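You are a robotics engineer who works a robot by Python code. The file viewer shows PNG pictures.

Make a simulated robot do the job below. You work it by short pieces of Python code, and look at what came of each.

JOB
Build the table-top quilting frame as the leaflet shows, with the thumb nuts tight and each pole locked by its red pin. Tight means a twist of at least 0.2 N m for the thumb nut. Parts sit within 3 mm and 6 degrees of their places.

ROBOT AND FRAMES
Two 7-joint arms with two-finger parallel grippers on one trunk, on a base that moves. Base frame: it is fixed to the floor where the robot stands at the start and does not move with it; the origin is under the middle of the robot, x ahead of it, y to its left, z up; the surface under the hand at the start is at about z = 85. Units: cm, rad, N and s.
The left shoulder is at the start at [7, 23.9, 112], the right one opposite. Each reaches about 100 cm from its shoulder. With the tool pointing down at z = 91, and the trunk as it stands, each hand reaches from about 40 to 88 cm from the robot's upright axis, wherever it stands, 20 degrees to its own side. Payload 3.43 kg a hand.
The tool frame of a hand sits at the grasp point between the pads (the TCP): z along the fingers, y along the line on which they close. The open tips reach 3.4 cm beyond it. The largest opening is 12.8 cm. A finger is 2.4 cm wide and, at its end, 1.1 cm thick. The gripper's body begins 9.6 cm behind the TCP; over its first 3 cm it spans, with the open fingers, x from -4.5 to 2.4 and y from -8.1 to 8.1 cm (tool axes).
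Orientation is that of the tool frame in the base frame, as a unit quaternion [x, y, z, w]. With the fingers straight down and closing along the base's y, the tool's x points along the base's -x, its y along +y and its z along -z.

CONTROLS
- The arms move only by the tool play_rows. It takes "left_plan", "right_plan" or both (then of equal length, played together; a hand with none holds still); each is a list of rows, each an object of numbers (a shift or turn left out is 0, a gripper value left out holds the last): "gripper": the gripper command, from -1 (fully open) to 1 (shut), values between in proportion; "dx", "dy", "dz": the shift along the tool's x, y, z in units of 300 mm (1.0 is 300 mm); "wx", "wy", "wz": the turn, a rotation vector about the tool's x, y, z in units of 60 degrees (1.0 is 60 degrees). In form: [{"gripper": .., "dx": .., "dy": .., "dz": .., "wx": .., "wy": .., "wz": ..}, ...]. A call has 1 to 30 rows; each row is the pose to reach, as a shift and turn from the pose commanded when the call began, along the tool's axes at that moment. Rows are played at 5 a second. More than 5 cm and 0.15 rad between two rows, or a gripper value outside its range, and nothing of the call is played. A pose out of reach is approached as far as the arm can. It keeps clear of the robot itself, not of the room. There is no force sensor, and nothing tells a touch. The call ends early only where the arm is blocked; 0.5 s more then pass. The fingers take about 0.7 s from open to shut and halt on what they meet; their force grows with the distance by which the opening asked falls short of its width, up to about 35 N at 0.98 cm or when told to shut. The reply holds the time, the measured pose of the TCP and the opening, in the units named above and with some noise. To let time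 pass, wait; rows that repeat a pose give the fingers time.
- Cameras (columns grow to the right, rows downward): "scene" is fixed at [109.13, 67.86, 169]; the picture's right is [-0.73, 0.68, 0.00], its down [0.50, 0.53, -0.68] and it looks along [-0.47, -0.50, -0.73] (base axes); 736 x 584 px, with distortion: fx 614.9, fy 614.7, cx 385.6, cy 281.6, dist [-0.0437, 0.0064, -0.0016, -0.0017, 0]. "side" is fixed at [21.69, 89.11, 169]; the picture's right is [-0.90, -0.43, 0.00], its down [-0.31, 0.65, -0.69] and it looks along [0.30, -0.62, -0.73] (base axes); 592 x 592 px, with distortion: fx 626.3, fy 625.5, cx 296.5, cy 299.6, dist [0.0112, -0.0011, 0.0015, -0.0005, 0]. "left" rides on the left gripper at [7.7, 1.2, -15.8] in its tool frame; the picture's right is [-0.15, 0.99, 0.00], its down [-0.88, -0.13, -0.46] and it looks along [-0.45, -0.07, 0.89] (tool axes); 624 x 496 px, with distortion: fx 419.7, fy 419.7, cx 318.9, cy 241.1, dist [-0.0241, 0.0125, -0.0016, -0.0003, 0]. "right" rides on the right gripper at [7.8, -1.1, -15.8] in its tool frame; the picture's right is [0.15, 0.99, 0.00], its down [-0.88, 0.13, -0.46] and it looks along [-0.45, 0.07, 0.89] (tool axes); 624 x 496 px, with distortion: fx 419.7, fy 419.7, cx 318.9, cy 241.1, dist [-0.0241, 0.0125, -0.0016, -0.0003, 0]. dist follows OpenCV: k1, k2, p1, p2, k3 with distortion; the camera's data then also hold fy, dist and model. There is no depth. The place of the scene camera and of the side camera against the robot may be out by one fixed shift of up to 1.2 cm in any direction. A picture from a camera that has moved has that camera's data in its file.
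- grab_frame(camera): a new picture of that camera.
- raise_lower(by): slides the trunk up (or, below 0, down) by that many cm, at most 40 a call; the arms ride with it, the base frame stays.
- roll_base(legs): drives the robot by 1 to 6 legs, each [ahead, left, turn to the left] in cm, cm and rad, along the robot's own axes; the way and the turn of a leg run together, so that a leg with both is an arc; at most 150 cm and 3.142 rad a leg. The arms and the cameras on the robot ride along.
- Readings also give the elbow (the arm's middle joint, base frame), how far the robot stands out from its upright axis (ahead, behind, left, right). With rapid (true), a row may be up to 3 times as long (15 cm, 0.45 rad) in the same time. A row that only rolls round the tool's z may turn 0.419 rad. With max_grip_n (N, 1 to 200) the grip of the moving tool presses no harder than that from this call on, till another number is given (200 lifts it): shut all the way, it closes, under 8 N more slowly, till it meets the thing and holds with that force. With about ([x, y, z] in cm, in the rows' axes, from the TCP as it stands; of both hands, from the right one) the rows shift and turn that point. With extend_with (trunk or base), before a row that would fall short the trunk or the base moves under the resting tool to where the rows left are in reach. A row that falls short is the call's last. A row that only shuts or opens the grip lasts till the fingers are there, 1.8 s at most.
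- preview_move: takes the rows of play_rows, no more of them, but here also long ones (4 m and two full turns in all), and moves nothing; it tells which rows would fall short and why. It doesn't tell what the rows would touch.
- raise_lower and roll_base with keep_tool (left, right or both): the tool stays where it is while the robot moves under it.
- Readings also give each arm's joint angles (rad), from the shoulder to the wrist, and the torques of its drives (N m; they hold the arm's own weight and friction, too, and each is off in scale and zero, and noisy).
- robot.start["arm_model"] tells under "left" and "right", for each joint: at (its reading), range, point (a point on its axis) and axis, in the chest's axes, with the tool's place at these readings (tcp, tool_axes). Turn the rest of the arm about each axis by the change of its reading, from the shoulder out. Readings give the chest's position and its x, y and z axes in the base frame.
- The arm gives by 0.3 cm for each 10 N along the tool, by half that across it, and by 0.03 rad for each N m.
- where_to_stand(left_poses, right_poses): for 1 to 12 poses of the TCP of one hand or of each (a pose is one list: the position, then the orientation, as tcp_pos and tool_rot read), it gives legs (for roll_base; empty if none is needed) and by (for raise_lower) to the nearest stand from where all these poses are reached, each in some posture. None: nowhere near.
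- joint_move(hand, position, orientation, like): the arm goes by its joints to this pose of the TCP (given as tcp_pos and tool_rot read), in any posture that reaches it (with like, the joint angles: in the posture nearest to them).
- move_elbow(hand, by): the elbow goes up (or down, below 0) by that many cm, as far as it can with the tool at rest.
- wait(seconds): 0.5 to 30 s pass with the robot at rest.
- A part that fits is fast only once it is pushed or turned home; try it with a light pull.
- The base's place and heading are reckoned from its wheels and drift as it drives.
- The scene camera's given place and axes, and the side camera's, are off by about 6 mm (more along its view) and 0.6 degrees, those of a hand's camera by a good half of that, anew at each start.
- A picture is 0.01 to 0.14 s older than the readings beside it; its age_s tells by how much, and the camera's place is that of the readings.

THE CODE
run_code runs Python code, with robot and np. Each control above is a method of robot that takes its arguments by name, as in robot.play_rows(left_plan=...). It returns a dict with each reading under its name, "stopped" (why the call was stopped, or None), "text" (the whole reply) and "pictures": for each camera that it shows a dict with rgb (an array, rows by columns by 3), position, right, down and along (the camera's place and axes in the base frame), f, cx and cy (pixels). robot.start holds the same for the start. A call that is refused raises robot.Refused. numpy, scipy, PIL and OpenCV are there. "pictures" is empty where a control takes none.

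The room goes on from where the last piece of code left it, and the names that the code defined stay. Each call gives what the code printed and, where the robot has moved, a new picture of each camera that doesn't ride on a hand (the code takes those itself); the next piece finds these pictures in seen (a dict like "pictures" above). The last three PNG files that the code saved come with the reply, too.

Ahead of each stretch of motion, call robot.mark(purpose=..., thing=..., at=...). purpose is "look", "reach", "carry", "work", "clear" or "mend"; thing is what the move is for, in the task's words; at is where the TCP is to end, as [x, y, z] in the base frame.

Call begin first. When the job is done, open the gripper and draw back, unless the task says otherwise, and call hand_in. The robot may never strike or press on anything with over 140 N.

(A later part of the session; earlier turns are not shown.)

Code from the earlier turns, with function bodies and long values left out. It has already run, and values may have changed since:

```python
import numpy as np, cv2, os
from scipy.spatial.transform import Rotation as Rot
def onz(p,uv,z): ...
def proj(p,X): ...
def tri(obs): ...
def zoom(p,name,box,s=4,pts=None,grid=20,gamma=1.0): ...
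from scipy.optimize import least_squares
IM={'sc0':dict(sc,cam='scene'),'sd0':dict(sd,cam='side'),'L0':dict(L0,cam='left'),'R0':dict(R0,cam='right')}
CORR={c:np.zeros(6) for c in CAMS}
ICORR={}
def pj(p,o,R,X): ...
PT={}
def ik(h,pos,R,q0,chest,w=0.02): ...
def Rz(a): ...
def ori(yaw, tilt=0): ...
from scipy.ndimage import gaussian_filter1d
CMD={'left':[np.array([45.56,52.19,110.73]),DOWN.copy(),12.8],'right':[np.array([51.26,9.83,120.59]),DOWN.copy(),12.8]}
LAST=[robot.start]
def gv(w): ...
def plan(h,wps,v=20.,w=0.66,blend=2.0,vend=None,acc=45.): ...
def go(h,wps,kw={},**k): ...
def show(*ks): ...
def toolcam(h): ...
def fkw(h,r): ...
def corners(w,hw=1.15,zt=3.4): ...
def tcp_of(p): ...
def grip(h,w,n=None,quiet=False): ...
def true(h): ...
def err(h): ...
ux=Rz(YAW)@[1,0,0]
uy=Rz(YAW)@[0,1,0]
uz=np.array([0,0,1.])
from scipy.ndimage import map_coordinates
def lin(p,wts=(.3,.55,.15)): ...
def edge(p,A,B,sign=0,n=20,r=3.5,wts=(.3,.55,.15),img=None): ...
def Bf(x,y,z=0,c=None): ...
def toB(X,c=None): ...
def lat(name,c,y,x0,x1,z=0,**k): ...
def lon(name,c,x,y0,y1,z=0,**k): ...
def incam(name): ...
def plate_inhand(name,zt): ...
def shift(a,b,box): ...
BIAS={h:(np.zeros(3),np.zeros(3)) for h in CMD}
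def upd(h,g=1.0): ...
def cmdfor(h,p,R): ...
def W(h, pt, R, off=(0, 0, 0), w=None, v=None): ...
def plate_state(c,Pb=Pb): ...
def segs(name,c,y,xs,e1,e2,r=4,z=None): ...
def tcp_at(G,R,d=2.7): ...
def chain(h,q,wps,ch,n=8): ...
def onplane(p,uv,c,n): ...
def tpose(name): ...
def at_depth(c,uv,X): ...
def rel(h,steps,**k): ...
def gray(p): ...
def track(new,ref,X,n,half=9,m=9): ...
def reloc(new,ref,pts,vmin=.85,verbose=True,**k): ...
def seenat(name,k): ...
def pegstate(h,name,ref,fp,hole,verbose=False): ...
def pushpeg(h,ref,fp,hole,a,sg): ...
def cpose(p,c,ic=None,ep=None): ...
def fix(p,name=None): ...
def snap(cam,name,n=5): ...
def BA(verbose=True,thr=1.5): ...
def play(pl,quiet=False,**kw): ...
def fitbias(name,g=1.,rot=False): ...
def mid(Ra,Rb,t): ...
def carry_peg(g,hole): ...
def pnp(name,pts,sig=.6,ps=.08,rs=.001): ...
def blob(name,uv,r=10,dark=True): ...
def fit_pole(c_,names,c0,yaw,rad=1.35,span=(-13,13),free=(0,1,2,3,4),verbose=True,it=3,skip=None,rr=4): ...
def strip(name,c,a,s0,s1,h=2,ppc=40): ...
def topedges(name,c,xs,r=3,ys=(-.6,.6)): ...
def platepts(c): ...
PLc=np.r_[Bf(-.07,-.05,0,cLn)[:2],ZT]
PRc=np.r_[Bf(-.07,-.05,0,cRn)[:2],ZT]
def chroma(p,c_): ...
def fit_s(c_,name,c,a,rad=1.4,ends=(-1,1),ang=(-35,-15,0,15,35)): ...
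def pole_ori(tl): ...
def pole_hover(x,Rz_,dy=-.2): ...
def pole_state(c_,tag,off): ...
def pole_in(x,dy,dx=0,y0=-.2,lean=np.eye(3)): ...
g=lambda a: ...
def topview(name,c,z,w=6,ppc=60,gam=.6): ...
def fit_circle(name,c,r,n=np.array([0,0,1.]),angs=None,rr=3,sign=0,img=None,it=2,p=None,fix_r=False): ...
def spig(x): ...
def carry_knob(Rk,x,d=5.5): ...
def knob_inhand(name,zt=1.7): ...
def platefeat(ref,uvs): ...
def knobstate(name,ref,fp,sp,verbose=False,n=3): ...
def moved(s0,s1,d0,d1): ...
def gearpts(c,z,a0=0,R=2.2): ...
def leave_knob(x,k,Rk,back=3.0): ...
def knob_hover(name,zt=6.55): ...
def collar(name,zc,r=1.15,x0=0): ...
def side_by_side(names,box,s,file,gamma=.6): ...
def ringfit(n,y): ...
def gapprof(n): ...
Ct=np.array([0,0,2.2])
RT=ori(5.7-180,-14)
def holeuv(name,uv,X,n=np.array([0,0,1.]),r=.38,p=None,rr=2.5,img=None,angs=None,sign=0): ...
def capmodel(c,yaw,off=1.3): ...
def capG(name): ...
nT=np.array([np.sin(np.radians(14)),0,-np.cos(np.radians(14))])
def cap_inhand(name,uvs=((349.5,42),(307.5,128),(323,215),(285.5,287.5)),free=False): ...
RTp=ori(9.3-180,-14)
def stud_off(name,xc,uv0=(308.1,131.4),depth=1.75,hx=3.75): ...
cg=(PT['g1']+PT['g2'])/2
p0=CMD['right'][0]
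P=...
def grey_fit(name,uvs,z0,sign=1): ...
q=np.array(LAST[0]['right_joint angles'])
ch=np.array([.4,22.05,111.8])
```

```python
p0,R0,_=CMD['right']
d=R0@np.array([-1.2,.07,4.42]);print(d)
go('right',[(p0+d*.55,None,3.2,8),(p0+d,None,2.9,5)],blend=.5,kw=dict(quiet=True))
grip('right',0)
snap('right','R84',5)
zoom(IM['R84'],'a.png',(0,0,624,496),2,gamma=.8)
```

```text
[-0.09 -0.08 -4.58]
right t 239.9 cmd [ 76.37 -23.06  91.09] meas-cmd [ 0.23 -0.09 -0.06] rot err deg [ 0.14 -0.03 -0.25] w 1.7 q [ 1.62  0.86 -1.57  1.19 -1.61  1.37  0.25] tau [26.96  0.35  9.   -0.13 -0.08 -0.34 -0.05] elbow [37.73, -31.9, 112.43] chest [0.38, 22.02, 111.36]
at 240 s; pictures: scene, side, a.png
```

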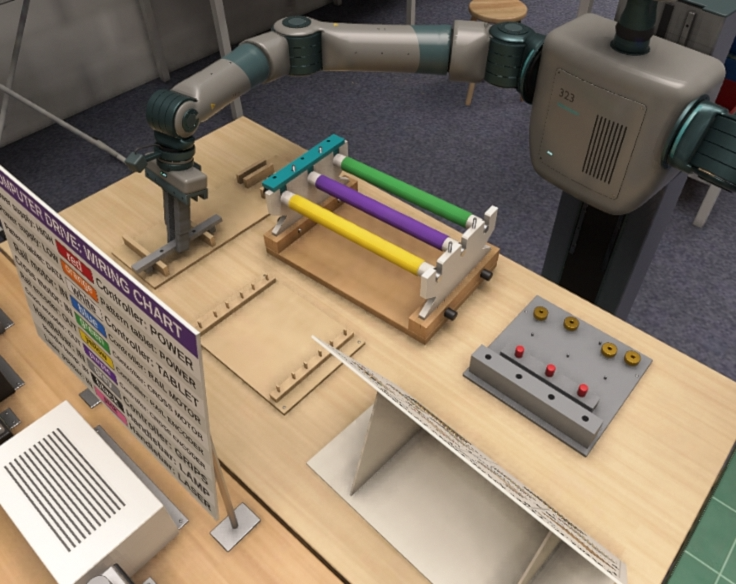

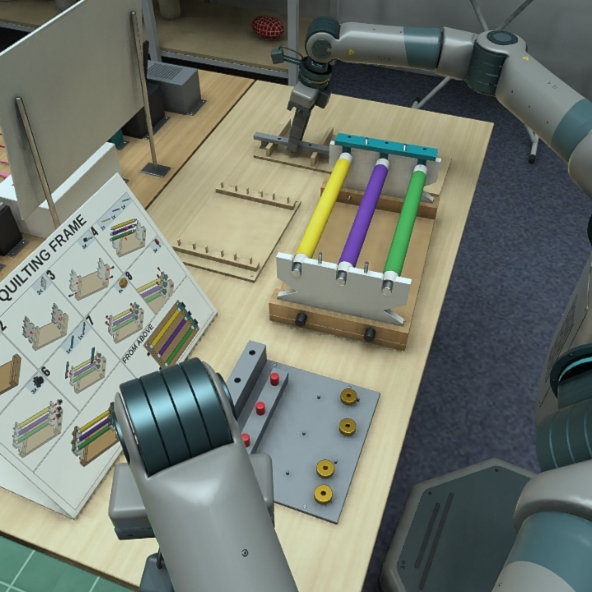

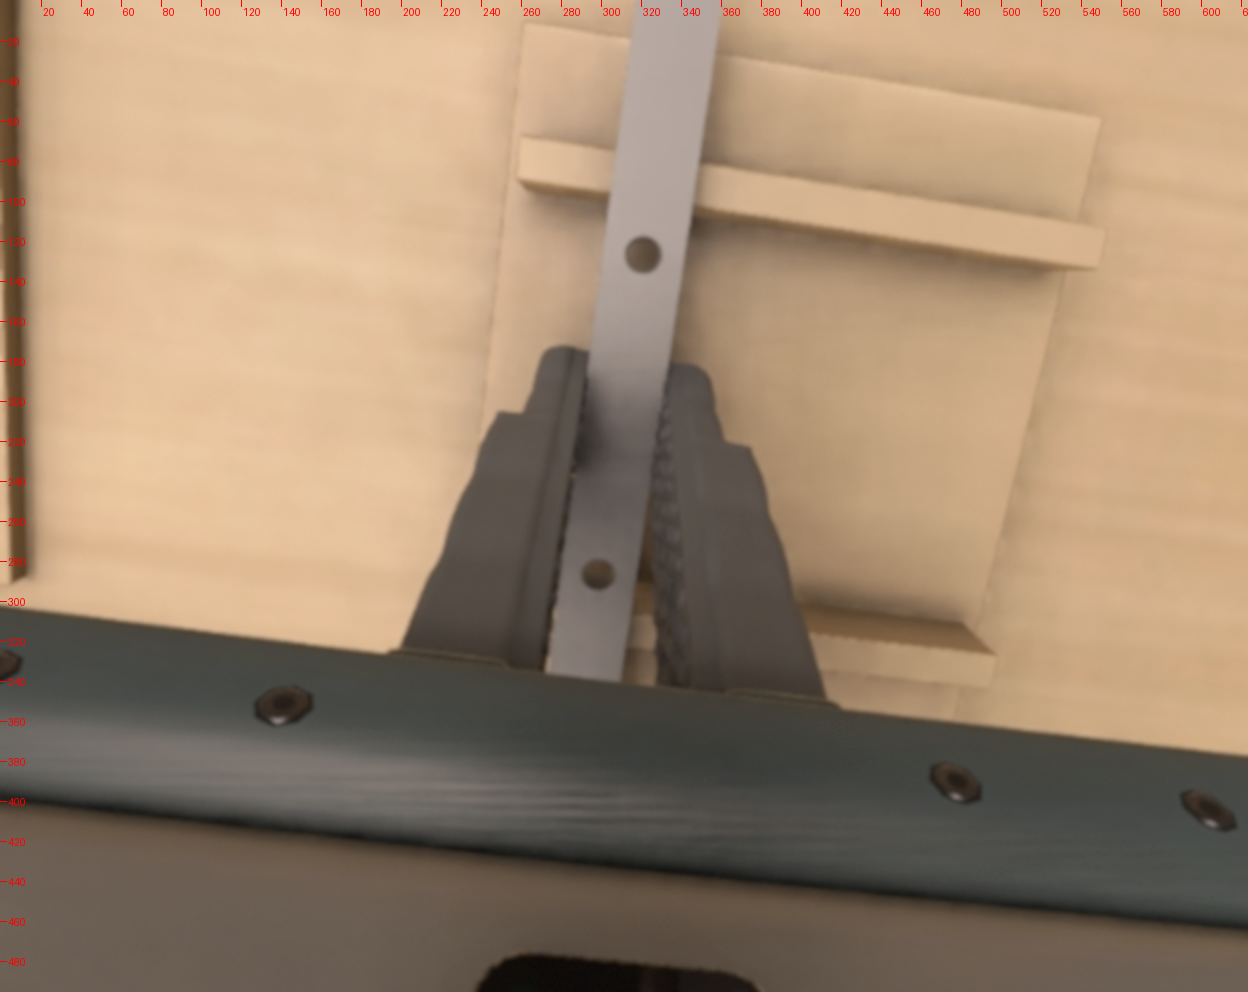

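```python
xg,UG=grey_fit('R84',[(321,126),(298.5,286)],2.2)
Cs=xg[:3].copy()
BIAS['right']=(np.array([.3,-.45,-.05]),np.zeros(3))
p0=CMD['right'][0]
P=plan('right',[(p0+[0,0,3.0],None,0,7),(p0+[-2,3,14],mid(RT,RTp,.2)),W('right',np.array([62,2,107.]),RTp,Cs),W('right',Bf(1.5,-3,7.2,PLc),RTp,Cs),W('right',Bf(0,0,6.2,PLc),RTp,Cs),W('right',Bf(0,0,3.9,PLc),RTp,Cs,v=7)],blend=1.4)
print(np.array([p[0] for p in P]).round(1))
robot.mark(purpose='carry',thing='grey cap',at=W('right',Bf(0,0,1.0,PLc),RTp,Cs)[0].tolist())
play({'right':P})
snap('right','R85',6)
zoom(IM['R85'],'a.png',(0,0,624,496),2,gamma=.8)
zoom(IM['R85'],'b.png',(296,101,346,151),16,gamma=.8,grid=10)
```

```text
r 0.392 0.004  r 0.388 0.005R84 origin [-0.04  0.01  2.19] yaw -0.16904855301985394
[[ 76.4 -23.   92.3]
 [ 76.3 -23.   93.7]
 [ 76.1 -22.6  95.5]
 [ 75.5 -21.7  99. ]
 [ 74.8 -20.7 102.7]
 [ 73.6 -18.7 105.3]
 [ 71.6 -15.3 105.9]
 [ 69.6 -11.9 106.6]
 [ 67.6  -8.5 107.2]
 [ 65.6  -5.1 107.8]
 [ 63.6  -1.7 108.4]
 [ 61.6   1.7 109. ]
 [ 59.2   4.9 109.2]
 [ 56.7   8.  109.2]
 [ 54.2  11.1 109.2]
 [ 51.7  14.2 109.2]
 [ 49.2  17.3 109.2]
 [ 47.2  19.9 108.7]
 [ 46.3  21.1 107.8]
 [ 46.1  21.5 106.7]
 [ 46.   21.6 105.9]]
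right t 245.3 cmd [ 46.    21.58 105.88] meas-cmd [ 0.39 -0.05 -0.02] rot err deg [0.   0.05 0.07] w 1.7 q [ 1.95  0.34 -1.46  2.13 -1.39  1.59  1.65] tau [22.39  1.5   8.83 -4.61 -0.42 -0.13 -0.08] elbow [45.49, -13.35, 127.25] chest [0.46, 22.1, 111.66]
at 245 s; pictures: scene, side, a.png, b.png
```

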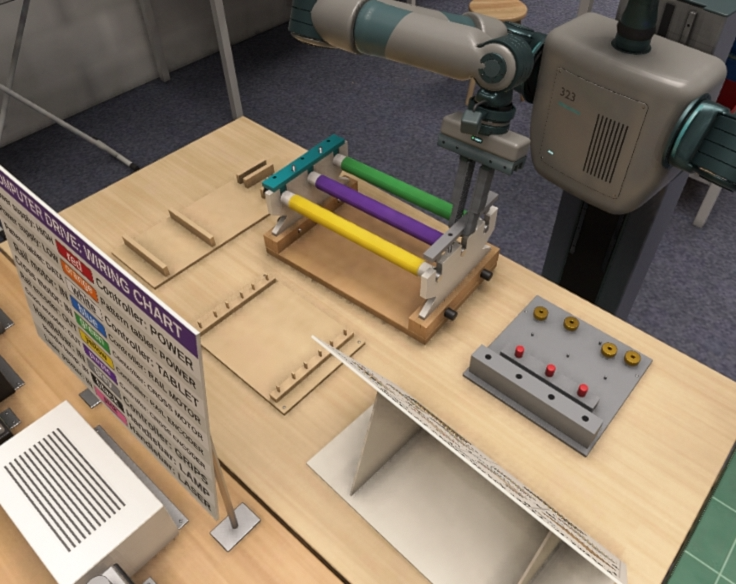

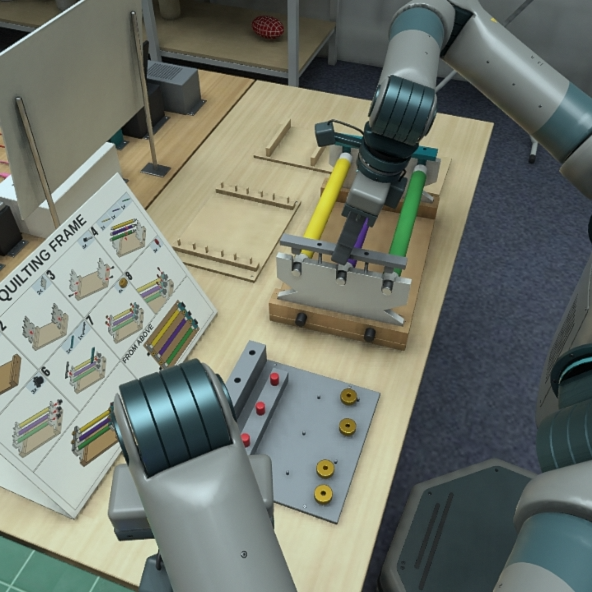

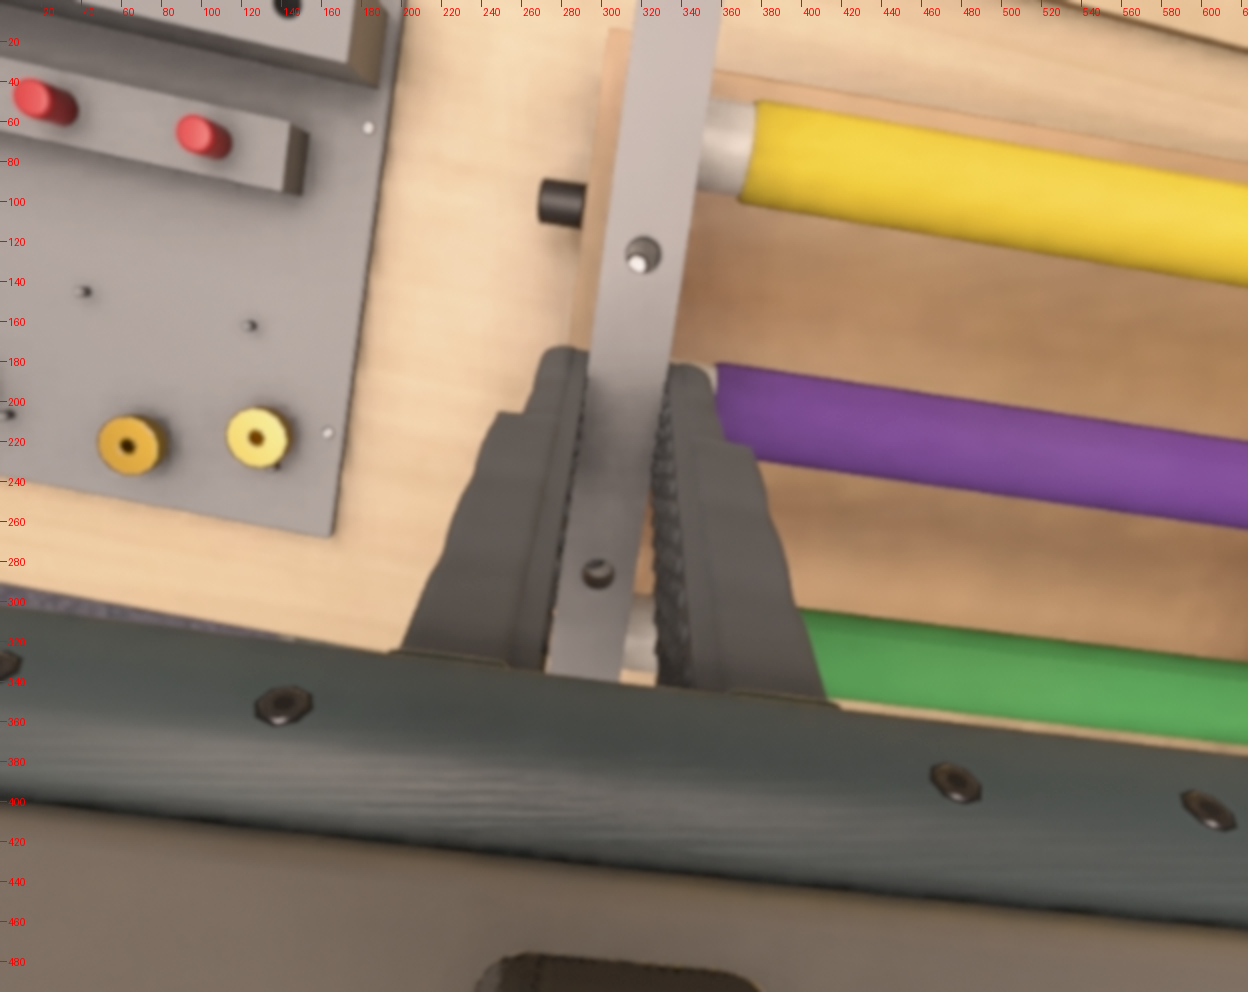

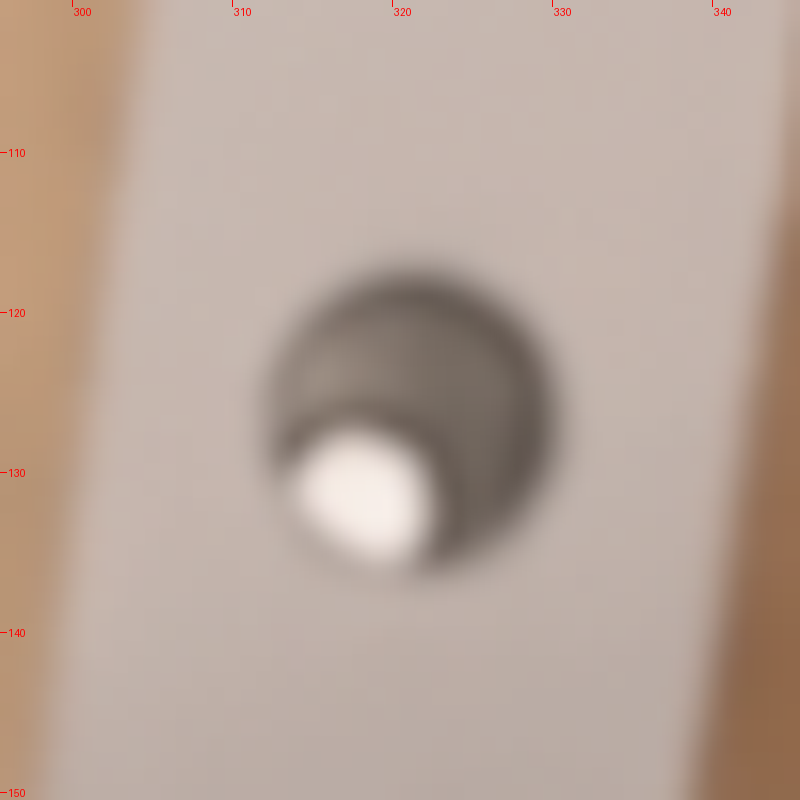

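```python
def stud_off2(name,xc,uv,depth=1.65,hx=3.75,angs=None):
    p=incam(name);G=lin(p)**.5
    R=Rot.from_rotvec([0,xc[4],xc[3]]).as_matrix()@Rot.from_rotvec([0,-np.radians(14),0]).as_matrix()
    H=xc[:3]+R@[hx,0,0];S=H+R@[0,0,depth]
    X=onplane(p,np.array([uv],float),S,R[:,2])[0];d=R.T@(X-S)
    print(name,'along',round(d[0],3),'frame y',round(-d[1],3));return np.array([d[0],-d[1]])
print(shift('R84','R85',(300,110,345,120)),UG)
d=stud_off2('R85',xg,(317.7,131.8))
p=fix('R85');t=tpose('R85')
for nm,x in (('yellow',7.5),('purple',0),('green',-7.5)):
    for sx in (-1.3,1.3):
        try:
            E=edge(p,Bf(x+sx,-5.5 if x>-1 else -8,-2.45,PLc),Bf(x+sx,-15,-2.45,PLc),n=8,r=7,img=IM['R85']['rgb'][...,{'yellow':2,'purple':2,'green':0}[nm]].astype(float));X=np.array([toB(v,PLc) for v in onz(p,E,PLc[2]-2.45)])
            k=np.polyfit(X[:,1],X[:,0],1);print(nm,sx,'yaw dev deg',round(-np.degrees(k[0]),2),'x0',round(k[1],2),np.std(X[:,0]-np.polyval(k,X[:,1])).round(3))
        except Exception as e:print(nm,e)
Rc=t[1]@Rot.from_rotvec([0,xg[4],xg[3]]).as_matrix()@Rot.from_rotvec([0,-np.radians(14),0]).as_matrix()
print('cap axis in frame',toB(Rc[:,0],np.zeros(3))*57.3,'cap origin',toB(t[0]+t[1]@xg[:3],PLc))
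```

```text
(array([ 0.5 , -0.38]), 0.984) [[321.05 127.03]
 [298.72 286.88]]
R85 along -0.171 frame y 0.07
yellow -1.3 yaw dev deg -0.21 x0 5.99 0.005
yellow 1.3 yaw dev deg -0.16 x0 8.91 0.004
purple -1.3 yaw dev deg -0.28 x0 -1.33 0.004
purple 1.3 yaw dev deg -0.19 x0 1.26 0.006
green -1.3 yaw dev deg -0.17 x0 -9.17 0.005
green 1.3 yaw dev deg 0.0 x0 -6.12 0.003
cap axis in frame [57.3   0.14 -0.01] cap origin [0.11 0.01 3.96]
at 245 s; pictures: none, as the robot has not moved
```

```python
p0,R0,_=CMD['right'];A=np.array([ux,uy,uz]);R1=Rz(-.3)@R0
go('right',[(p0+np.array([-.17,.09,-.45])@A,R1,None,2.5),(p0+np.array([-.17,.09,-1.3])@A,R1,None,1.5)],blend=0)
snap('right','R86',6)
print(shift('R85','R86',(300,110,345,120)))
side=np.concatenate([IM['R86']['rgb'][107:147,301:341],IM['R86']['rgb'][267:307,279:319]],1)
zoom(side,'b.png',(0,0,80,40),14,gamma=.8,grid=0)
snap('side','D80',5);zoom(IM['D80'],'c.png',(265,215,425,310),7)
```

```text
right t 246.5 cmd [ 45.82  21.65 104.58] meas-cmd [ 0.39 -0.24  0.05] rot err deg [-0.11  0.04  0.35] w 1.7 q [ 1.94  0.34 -1.47  2.15 -1.41  1.58  1.67] tau [22.35  0.23  8.66 -4.02 -0.47 -0.14  0.  ] elbow [45.69, -12.88, 126.7] chest [0.47, 22.11, 111.66]
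(array([0.  , 0.12]), 0.996)
at 246 s; pictures: scene, side, b.png, c.png
```

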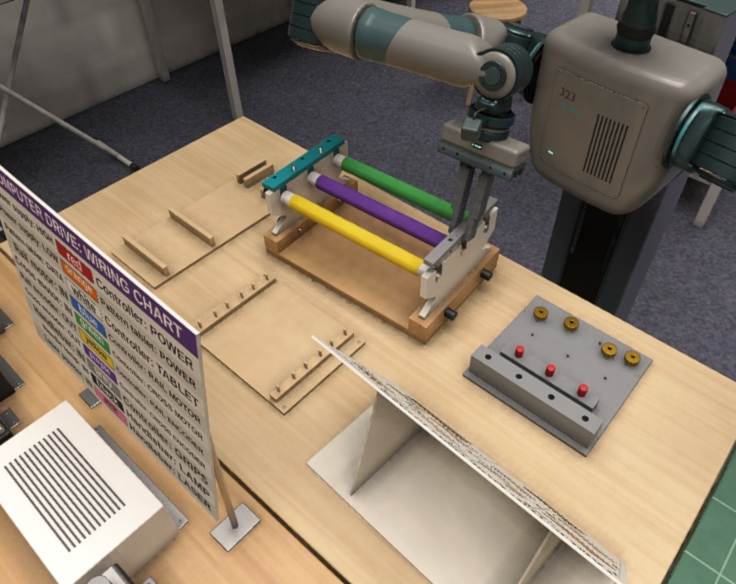

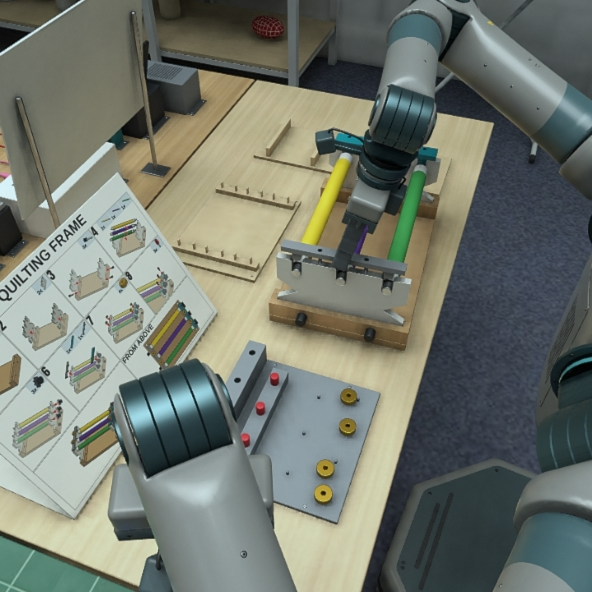

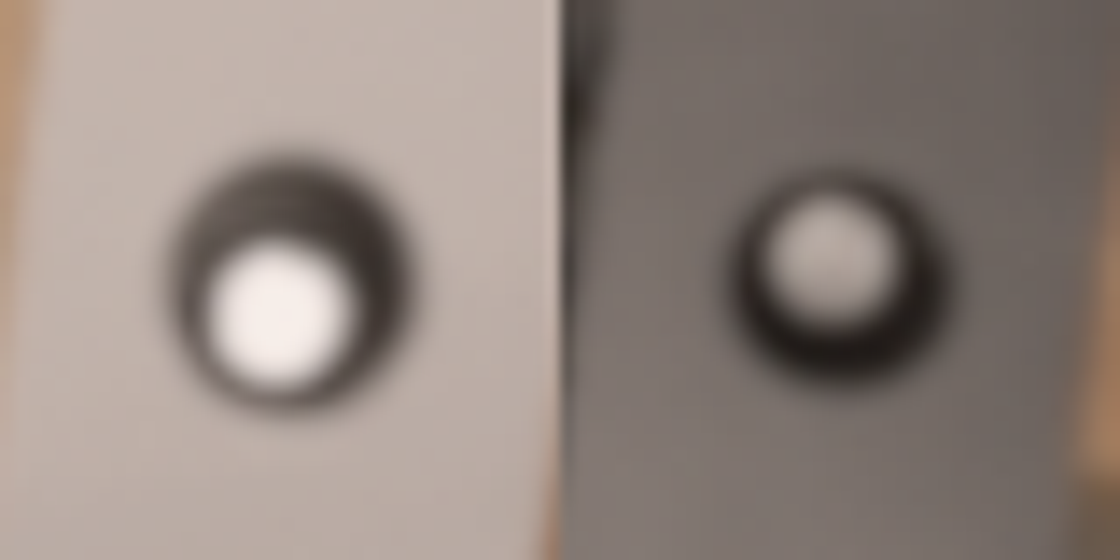

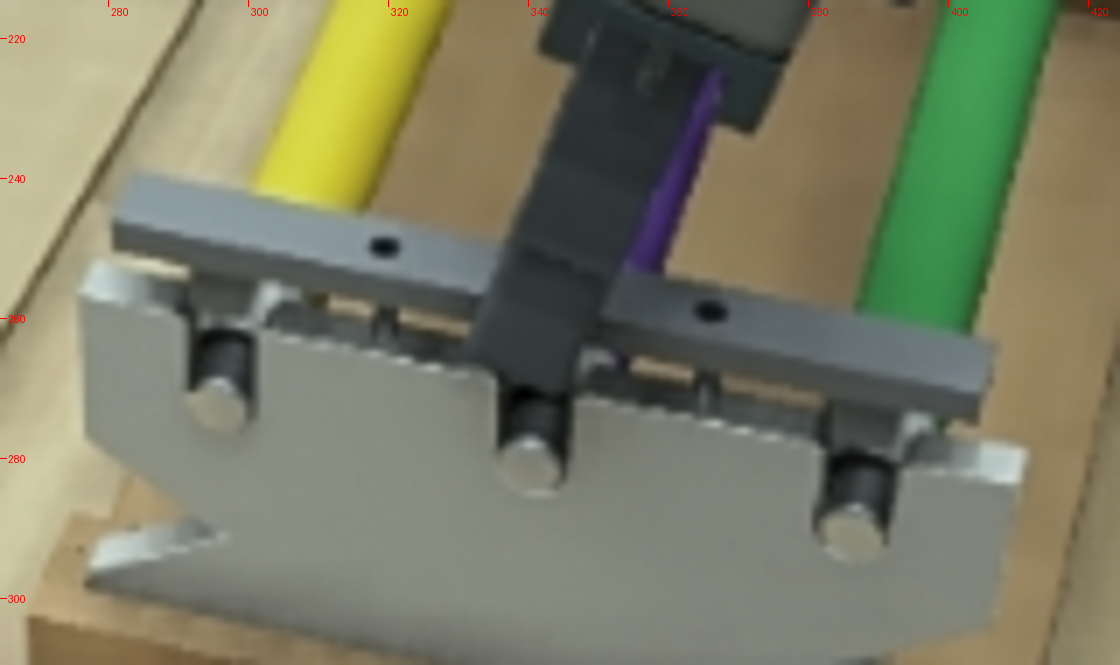

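```python
rel('right',[(-.05,.02,-1.2,2.5),(-.05,.02,-1.78,1.3)])
snap('right','R87',6)
print(shift('R85','R87',(300,110,345,120)))
zoom(IM['R87'],'a.png',(0,0,624,496),2,gamma=.8)
snap('side','D81',5);zoom(IM['D81'],'c.png',(265,215,425,310),7)
```

```text
right t 247.8 cmd [ 45.77  21.66 102.8 ] meas-cmd [ 0.25 -0.27  0.18] rot err deg [-0.11  0.04  0.35] w 1.7 q [ 1.92  0.34 -1.5   2.17 -1.45  1.56  1.69] tau [20.77  0.98  7.78 -3.42  0.27 -0.22 -0.1 ] elbow [46.11, -12.89, 126.02] chest [0.37, 22.2, 111.64]
(array([-0.12, -0.62]), 0.932)
at 248 s; pictures: scene, side, a.png, c.png
```

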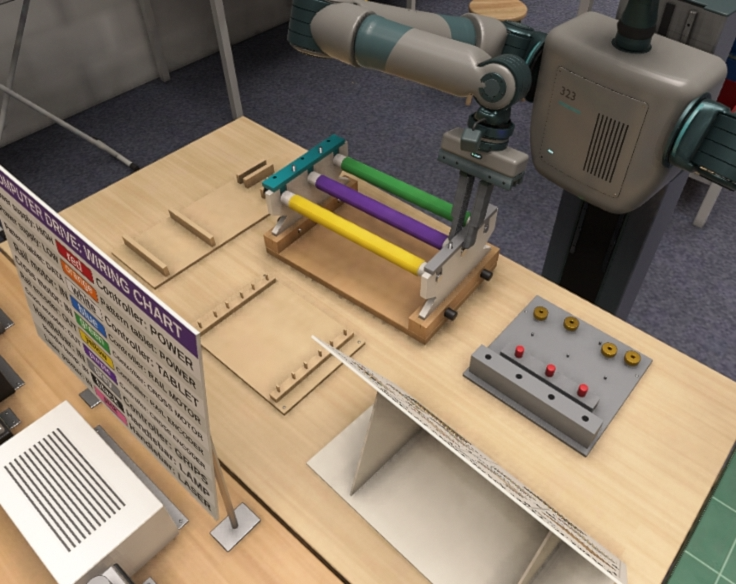

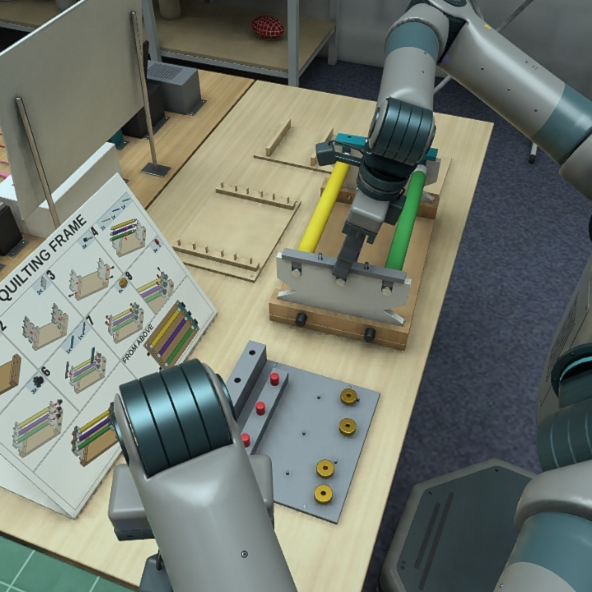

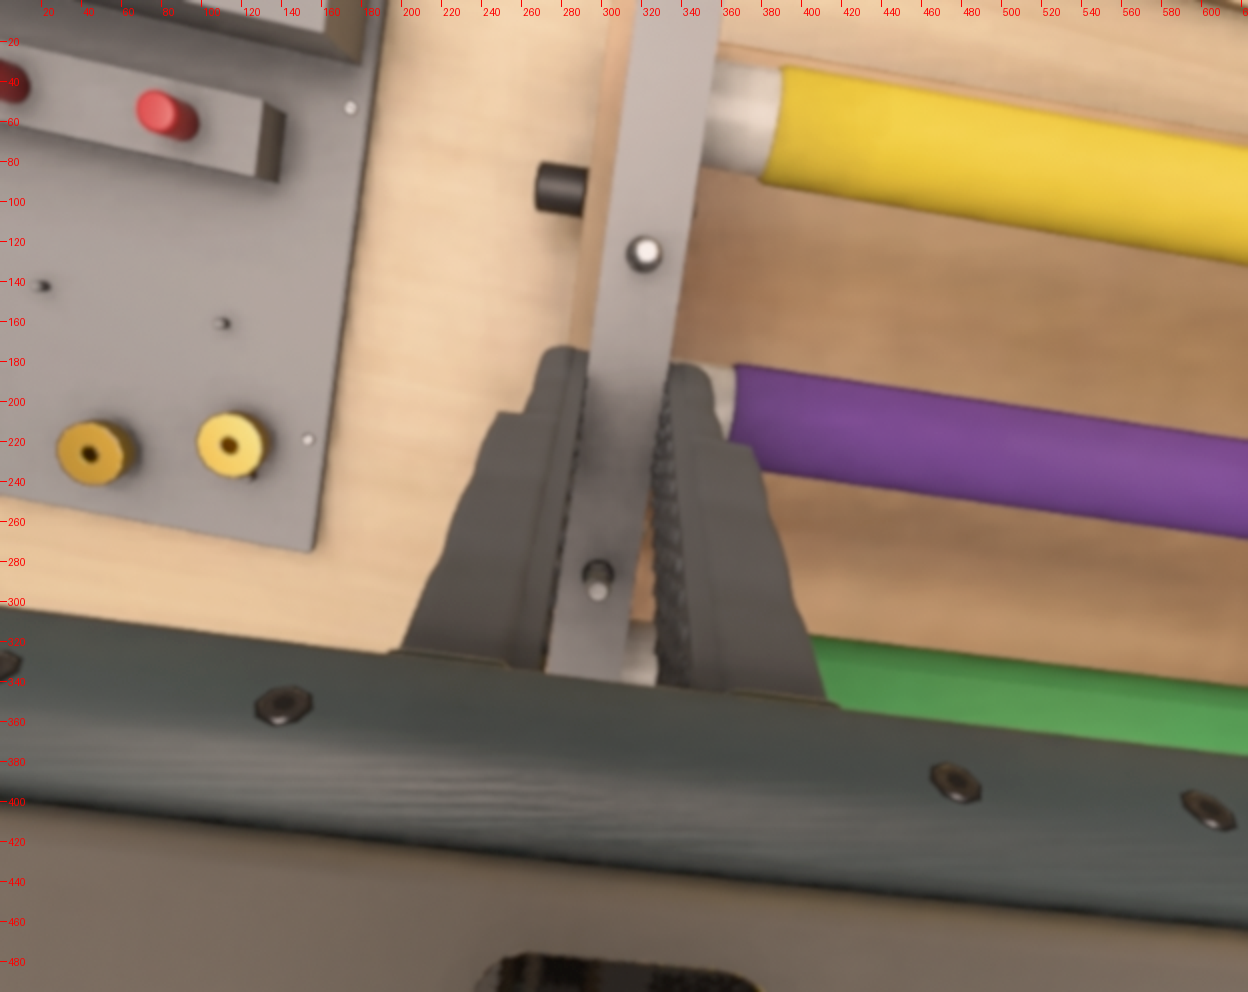

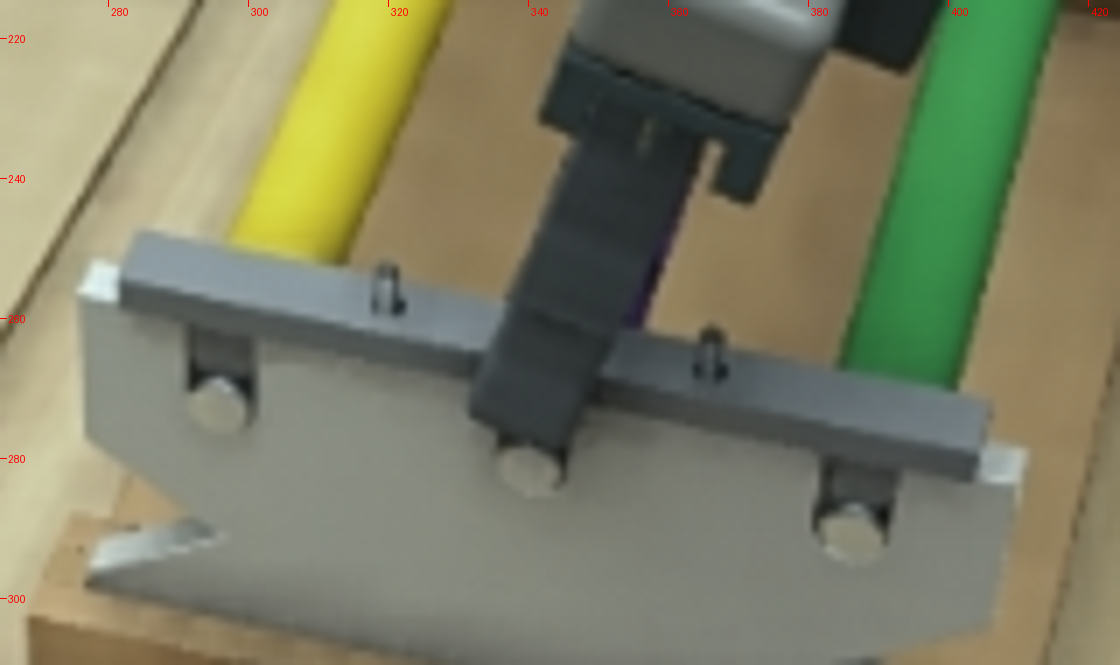

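```python
zoom(IM['R87'],'a.png',(0,125,170,285),7,gamma=.8)
zoom(IM['R72'],'b.png',(130,90,240,230),8,gamma=.8)
snap('side','D81',8);zoom(IM['D81'],'c.png',(280,375,375,515),8,gamma=.8)
```

```text
at 248 s; pictures: a.png, b.png, c.png
```

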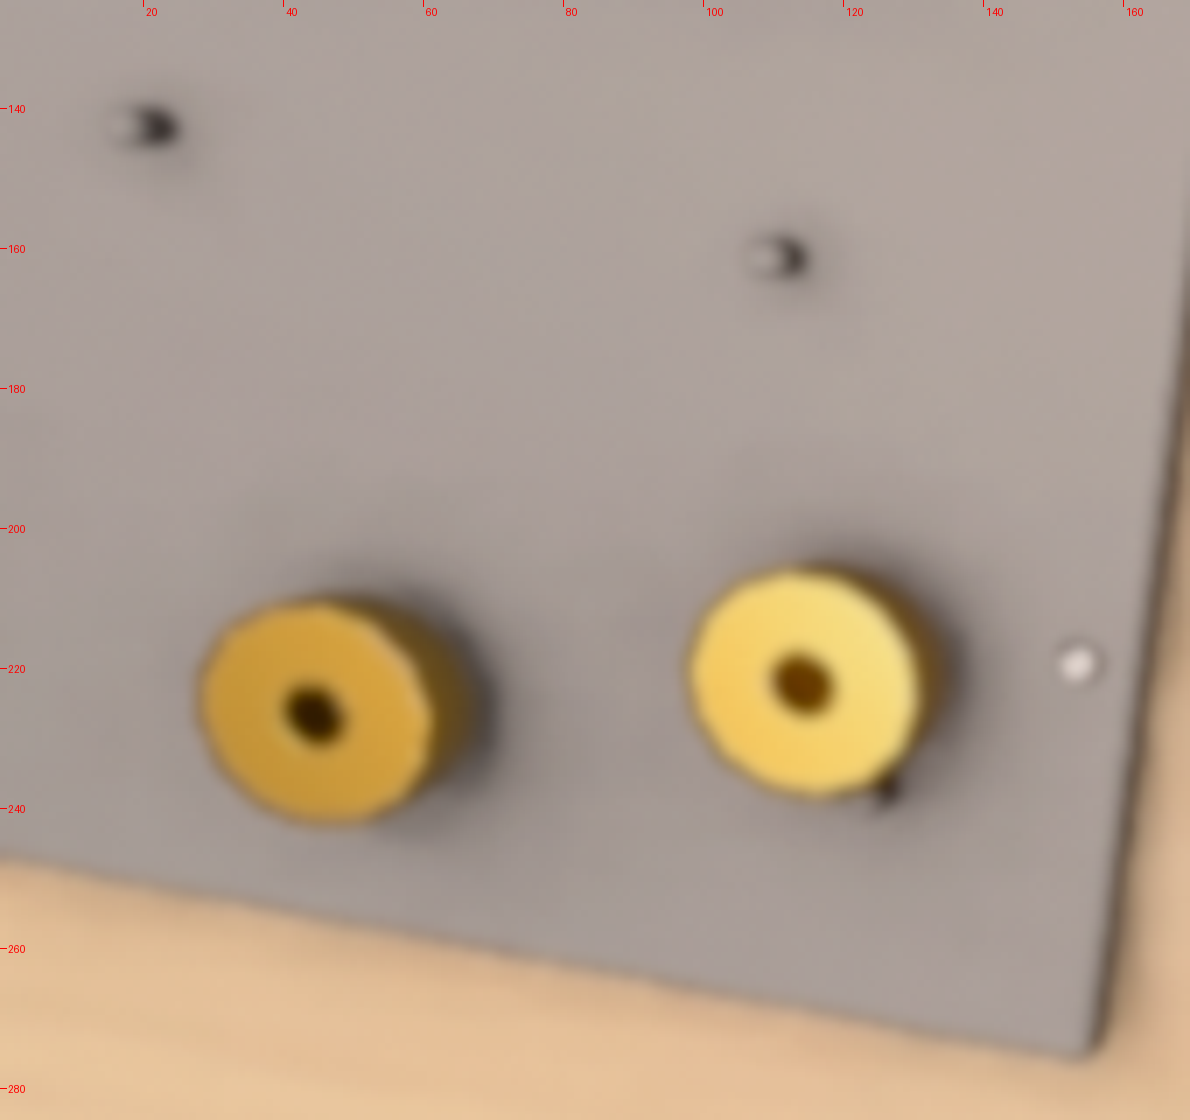

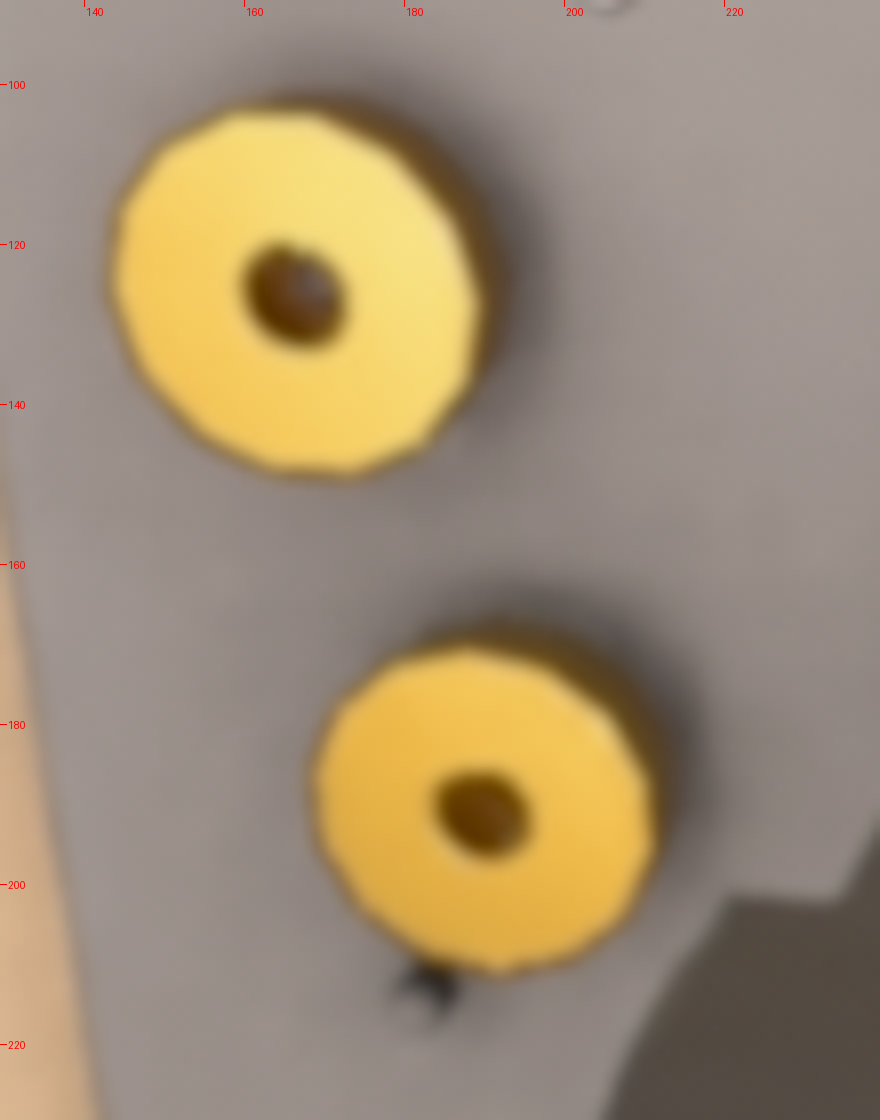

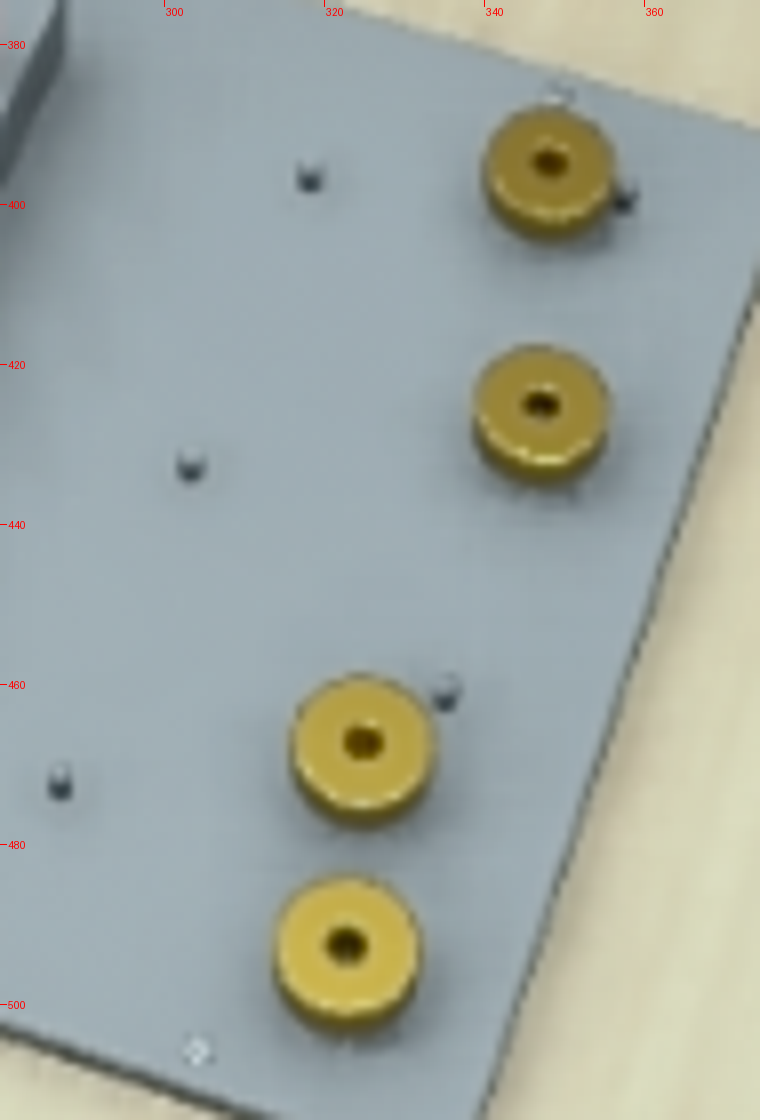

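```python
snap('scene','S81',8)
def bl(n,uv,r=8,dark=True):return blob(n,uv,r,dark)[0]
O={}
def put(n,**k):
    for a,v in k.items():O.setdefault(a,{})[n]=np.array(v,float)
put('R65',n3=bl('R65',(227.5,62.5),13),n2=bl('R65',(206.5,197.5),10),h3=bl('R65',(598,33),16),h2=bl('R65',(550,158),15),h1=bl('R65',(511.5,256),13),h0=bl('R65',(480,335.5),11))
put('R72',n4=bl('R72',(166,126),12),n3=bl('R72',(190,191),11),h3=bl('R72',(506,155),15),h2=bl('R72',(480.5,255.5),13),h1=bl('R72',(460,336),11),sNp=bl('R72',(205,85.5),5,False),sFp=bl('R72',(432.7,96),5,False),cNp=(118,69),cFp=(527,88.5))
put('R85',n1=bl('R85',(127.5,217.5),8),n2=bl('R85',(63.5,222),8),sNm=bl('R85',(163,215.5),5,False),sFm=bl('R85',(183.5,63),5,False))
put('R87',n1=bl('R87',(114,222),8),n2=bl('R87',(44.3,226.8),8),sNm=bl('R87',(153.5,219.3),5,False),sFm=bl('R87',(174.5,53),5,False))
put('D81',n1=bl('D81',(348,394.7),4),n2=bl('D81',(347,425),4),n3=bl('D81',(324.8,467),4),n4=bl('D81',(322.7,492.5),4),sNp=(304,505.8))
for k in ('n1','n2','n3','n4'):
    put('S81',**{k:bl('S81',proj(fix('S81'),PT[k]),3)})
for k,uv in dict(h0=(488.3,356.5),h1=(518.5,376),h2=(551,396.5),h3=(585,418)).items():put('S81',**{k:bl('S81',uv,5)})
put('D81',h0=bl('D81',(252,352.3),5),h1=bl('D81',(237.3,380),5))
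names=[k for k,v in O.items() if len(v)>=2];imgs=['R65','R72','R85','R87']
X0=np.array([tri([(fix(i),o) for i,o in O[n].items()])[0] for n in names])
def f(x,det=False):
    IC={n:x[6*i:6*i+6] for i,n in enumerate(imgs)};X=x[24:].reshape(-1,3);out=[(x[:24].reshape(-1,6)/np.r_[[.2]*3,[.002]*3]).ravel()]
    for j,n in enumerate(names):
        for i,uv in O[n].items():
            o,R=cpose(IM[i],CORR[IM[i]['cam']],IC.get(i));e=(pj(IM[i],o,R,X[j][None])[0]-uv);out.append(e/(.4 if i[0]=='R' else .3))
            if det and np.abs(e).max()>.6:print(n,i,e)
    return np.concatenate(out)
so=least_squares(f,np.r_[np.zeros(24),X0.ravel()],x_scale='jac');f(so.x,True)
TP=dict(zip(names,so.x[24:].reshape(-1,3)))
for k in TP:print(k,TP[k],PT.get(k))
for i,n in enumerate(imgs):ICORR[n]=so.x[6*i:6*i+6];print(n,ICORR[n][:3],'fit-cmd',tpose(n)[0]-IM[n]['cmd'][0])
```

```text
n3 [37.38 47.93 86.83] [37.41 47.92 86.89]
n2 [37.21 40.06 86.85] [37.22 40.04 86.88]
h3 [53.97 53.42 89.98] None
h2 [54.54 47.65 89.97] None
h1 [55.11 41.89 89.97] None
h0 [55.68 36.12 89.97] None
n4 [36.06 51.62 86.85] [36.1  51.6  86.86]
sNp [37.85 53.92 85.55] None
n1 [39.18 34.91 86.86] [39.18 34.92 86.97]
sNm [39.97 32.39 85.61] None
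sFm [52.91 33.73 85.46] None
R65 [ 0.12 -0.17  0.  ] fit-cmd [ 0.33 -0.54  0.11]
R72 [ 0.11 -0.16  0.05] fit-cmd [ 0.51 -0.54  0.01]
R85 [ 0.01 -0.06  0.08] fit-cmd [ 0.45 -0.42 -0.08]
R87 [ 0.12 -0.05 -0.02] fit-cmd [ 0.42 -0.41  0.08]
at 248 s; pictures: none, as the robot has not moved
```

```python
for k in ('n1','n2','n3','n4'):PT[k]=TP[k].copy();PT[k][2]=86.85
print('pegs',onz(fix('D81'),np.array([(357.5,399.8),(335,461.8),(318,397.2),(303.2,433.2),(286.8,473)]),85.55).round(2))
print('peg top R72',onz(fix('R72'),np.array([(181.3,215.5)]),85.95).round(2))
def nutG(name):
    I=IM[name]['rgb'].astype(float);return I[...,0]+I[...,1]*.6-1.3*I[...,2]
def nutrim(name,c,p=None,n=np.array([0,0,1.]),angs=None,R0=1.22):
    p=p or fix(name);G=nutG(name);c=np.array(c,float);angs=np.radians(np.arange(0,360,2.5) if angs is None else angs);s=np.arange(-5,5.01,.1)
    D=np.c_[np.cos(angs),np.sin(angs),0*angs];uv=proj(p,c+R0*D);nn=proj(p,c+(R0+.01)*D)-uv;nn/=np.linalg.norm(nn,axis=1)[:,None];E=[]
    for q,m in zip(uv,nn):
        g=-gaussian_filter1d(map_coordinates(G,[q[1]+s*m[1],q[0]+s*m[0]],order=3,mode='nearest'),4,order=1);E.append(q+s[10+np.argmax(g[10:-10])]*m)
    X=onplane(p,np.array(E),c,np.array([0,0,1.]))[:,:2]
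    def f(z):
        d=X-z[:2];a=np.arctan2(d[:,1],d[:,0])-z[3];a=(a+np.pi/12)%(np.pi/6)-np.pi/12;return np.linalg.norm(d,axis=1)*np.cos(a)-z[2]
    so=min((least_squares(f,np.r_[c[:2],R0,a0],loss='soft_l1',f_scale=.01) for a0 in (0,.17,.35)),key=lambda s:s.cost)
    return so.x[:2],round(so.x[2],3),round((np.degrees(so.x[3])+15)%30-15,1),round(float(np.median(np.abs(so.fun))),4)
for n,k in [('R65','n3'),('R72','n3'),('R72','n4'),('R87','n1'),('R87','n2'),('R85','n1'),('R85','n2')]:print(n,k,nutrim(n,PT[k]))
q=np.array(LAST[0]['right_joint angles'])
for nm,c in (('Lfar',Bf(3.75,0,0,PLc)),('Lnear',Bf(-3.75,0,0,PLc)),('Rfar',Bf(3.75,0,0,PRc)),('Rnear',Bf(-3.75,0,0,PRc))):
    q1,e=ik('right',c+[0,0,5],ori(-90),q,ch);print(nm,c,q1,'yaw at q7=-2.85:',-90+np.degrees(q1[6]+2.85))
for k in ('n1','n2','n3','n4'):
    q1,e=ik('right',PT[k]+[0,0,2.3],ori(-90),q,ch);print(k,q1,'yaw at q7=-2.85:',-90+np.degrees(q1[6]+2.85))
print([j['range'] for j in robot.start['arm_model']['right']['joints']] if 'joints' in robot.start['arm_model']['right'] else robot.start['arm_model']['right'].keys())
```

```text
pegs [[37.78 34.24 85.55]
 [36.67 45.83 85.55]
 [43.64 36.54 85.55]
 [42.94 43.52 85.55]
 [42.24 50.53 85.55]]
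peg top R72 [[36.61 45.83 85.95]]
R65 n3 (array([37.4 , 47.94]), np.float64(1.249), np.float64(0.0), 0.0104)
R72 n3 (array([37.4 , 47.95]), np.float64(1.234), np.float64(-0.7), 0.0109)
R72 n4 (array([36.07, 51.63]), np.float64(1.232), np.float64(8.8), 0.0114)
R87 n1 (array([39.19, 34.9 ]), np.float64(1.233), np.float64(6.3), 0.0112)
R87 n2 (array([37.22, 40.03]), np.float64(1.222), np.float64(0.3), 0.013)
R85 n1 (array([39.2 , 34.89]), np.float64(1.244), np.float64(10.1), 0.0102)
R85 n2 (array([37.22, 40.04]), np.float64(1.22), np.float64(13.5), 0.0105)
Lfar [50.49 21.81 99.8 ] [ 2.01  0.3  -1.67  1.83 -1.15  1.5  -0.07] yaw at q7=-2.85: 69.11692496666396
Lnear [43.09 20.59 99.8 ] [ 2.03  0.33 -1.61  2.06 -1.13  1.47  0.12] yaw at q7=-2.85: 80.1943959192671
Rfar [ 56.05 -12.34  99.8 ] [ 2.08  0.95 -1.83  1.81 -1.25  1.66 -0.73] yaw at q7=-2.85: 31.43517639743503
Rnear [ 48.65 -13.56  99.8 ] [ 2.13  1.09 -1.81  2.04 -1.22  1.69 -0.63] yaw at q7=-2.85: 37.26697226316098
n1 [ 1.74 -0.05 -1.7   1.95 -1.46  1.38  0.4 ] yaw at q7=-2.85: 96.21271160389969
n2 [ 1.73 -0.18 -1.68  1.85 -1.45  1.4   0.43] yaw at q7=-2.85: 98.02129153751699
n3 [ 1.69 -0.35 -1.65  1.59 -1.45  1.45  0.35] yaw at q7=-2.85: 93.5920649585037
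n4 [ 1.6  -0.4  -1.57  1.53 -1.55  1.54  0.36] yaw at q7=-2.85: 93.82569580931303
dict_keys(['at', 'range', 'point', 'axis', 'slides', 'tcp', 'tool_axes'])
at 248 s; pictures: none, as the robot has not moved
```

```python
Nt=np.array([0,0,2.3])
def via_yaw(y0,y1,pts,offs,tilts=None,ws=None,vs=None,fr=None):
    """waypoints with the yaw spread over them"""
    n=len(pts);fr=fr or [(i+1)/n for i in range(n)];out=[]
    for i,pt in enumerate(pts):
        out.append(W('right',pt,ori(y0+(y1-y0)*fr[i],0 if tilts is None else tilts[i]),offs,w=None if ws is None else ws[i],v=20 if vs is None else vs[i]))
    return out
robot.mark(purpose='clear',thing='grey cap',at=(CMD['right'][0]+[0,0,4]).tolist())
play({'right':[(CMD['right'][0]+[0,0,.15],CMD['right'][1],3.2)]},quiet=True)
BIAS['right']=(np.array([.3,-.45,.05]),np.zeros(3))
yN=-5
robot.mark(purpose='reach',thing='first thumb nut',at=(PT['n1']+[0,0,2.3]).tolist())
p0=CMD['right'][0]
wp=[(p0+[0,0,4.5],None,3.4,10)]+via_yaw(-171,yN,[np.array([43,30,105.]),np.array([40,34,99.5]),PT['n1']+[0,0,7],PT['n1']+[0,0,4.5]],Nt,tilts=[-7,0,0,0],ws=[3.8]*4,vs=[20,20,20,10],fr=[.35,.72,1,1])
P=plan('right',wp,blend=1.4)
print(len(P));print(np.array([p[0] for p in P]).round(1))
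play({'right':P})
snap('right','R88',6)
zoom(IM['R88'],'a.png',(0,0,624,496),2,gamma=.8)
zoom(IM['R88'],'b.png',(270,130,355,215),11,gamma=.9)
snap('side','D82',5);snap('scene','S82',5);zoom(IM['D82'],'c.png',(265,215,425,310),7)
```

```text
28
[[ 45.8  21.7 104.3]
 [ 45.7  21.7 106.1]
 [ 45.7  22.  107.2]
 [ 45.3  22.8 107.4]
 [ 44.9  23.9 107.4]
 [ 44.5  25.  107.4]
 [ 44.1  26.  107.3]
 [ 43.7  27.1 107.3]
 [ 43.3  28.2 107.3]
 [ 42.9  29.2 107.3]
 [ 42.6  30.2 107.1]
 [ 42.2  30.7 106.5]
 [ 41.9  31.3 105.9]
 [ 41.5  31.8 105.2]
 [ 41.2  32.3 104.6]
 [ 40.8  32.8 103.9]
 [ 40.5  33.3 103.3]
 [ 40.2  33.8 102.6]
 [ 39.8  34.3 102. ]
 [ 39.6  34.5 101.2]
 [ 39.5  34.7 100.3]
 [ 39.4  34.8  99.4]
 [ 39.2  35.   98.5]
 [ 39.1  35.1  97.6]
 [ 39.   35.3  96.8]
 [ 38.9  35.3  95.8]
 [ 38.9  35.4  94.4]
 [ 38.9  35.4  93.6]]
right t 254.6 cmd [38.88 35.36 93.6 ] meas-cmd [ 0.08 -0.02  0.03] rot err deg [0.   0.   0.07] w 3.78 q [ 1.61 -0.04 -1.45  1.95 -1.49  1.67 -1.05] tau [23.04  1.49  9.6  -0.73 -0.11 -0.17  0.  ] elbow [49.73, 3.09, 114.22] chest [0.36, 22.21, 111.67]
at 255 s; pictures: scene, side, a.png, b.png, c.png
```

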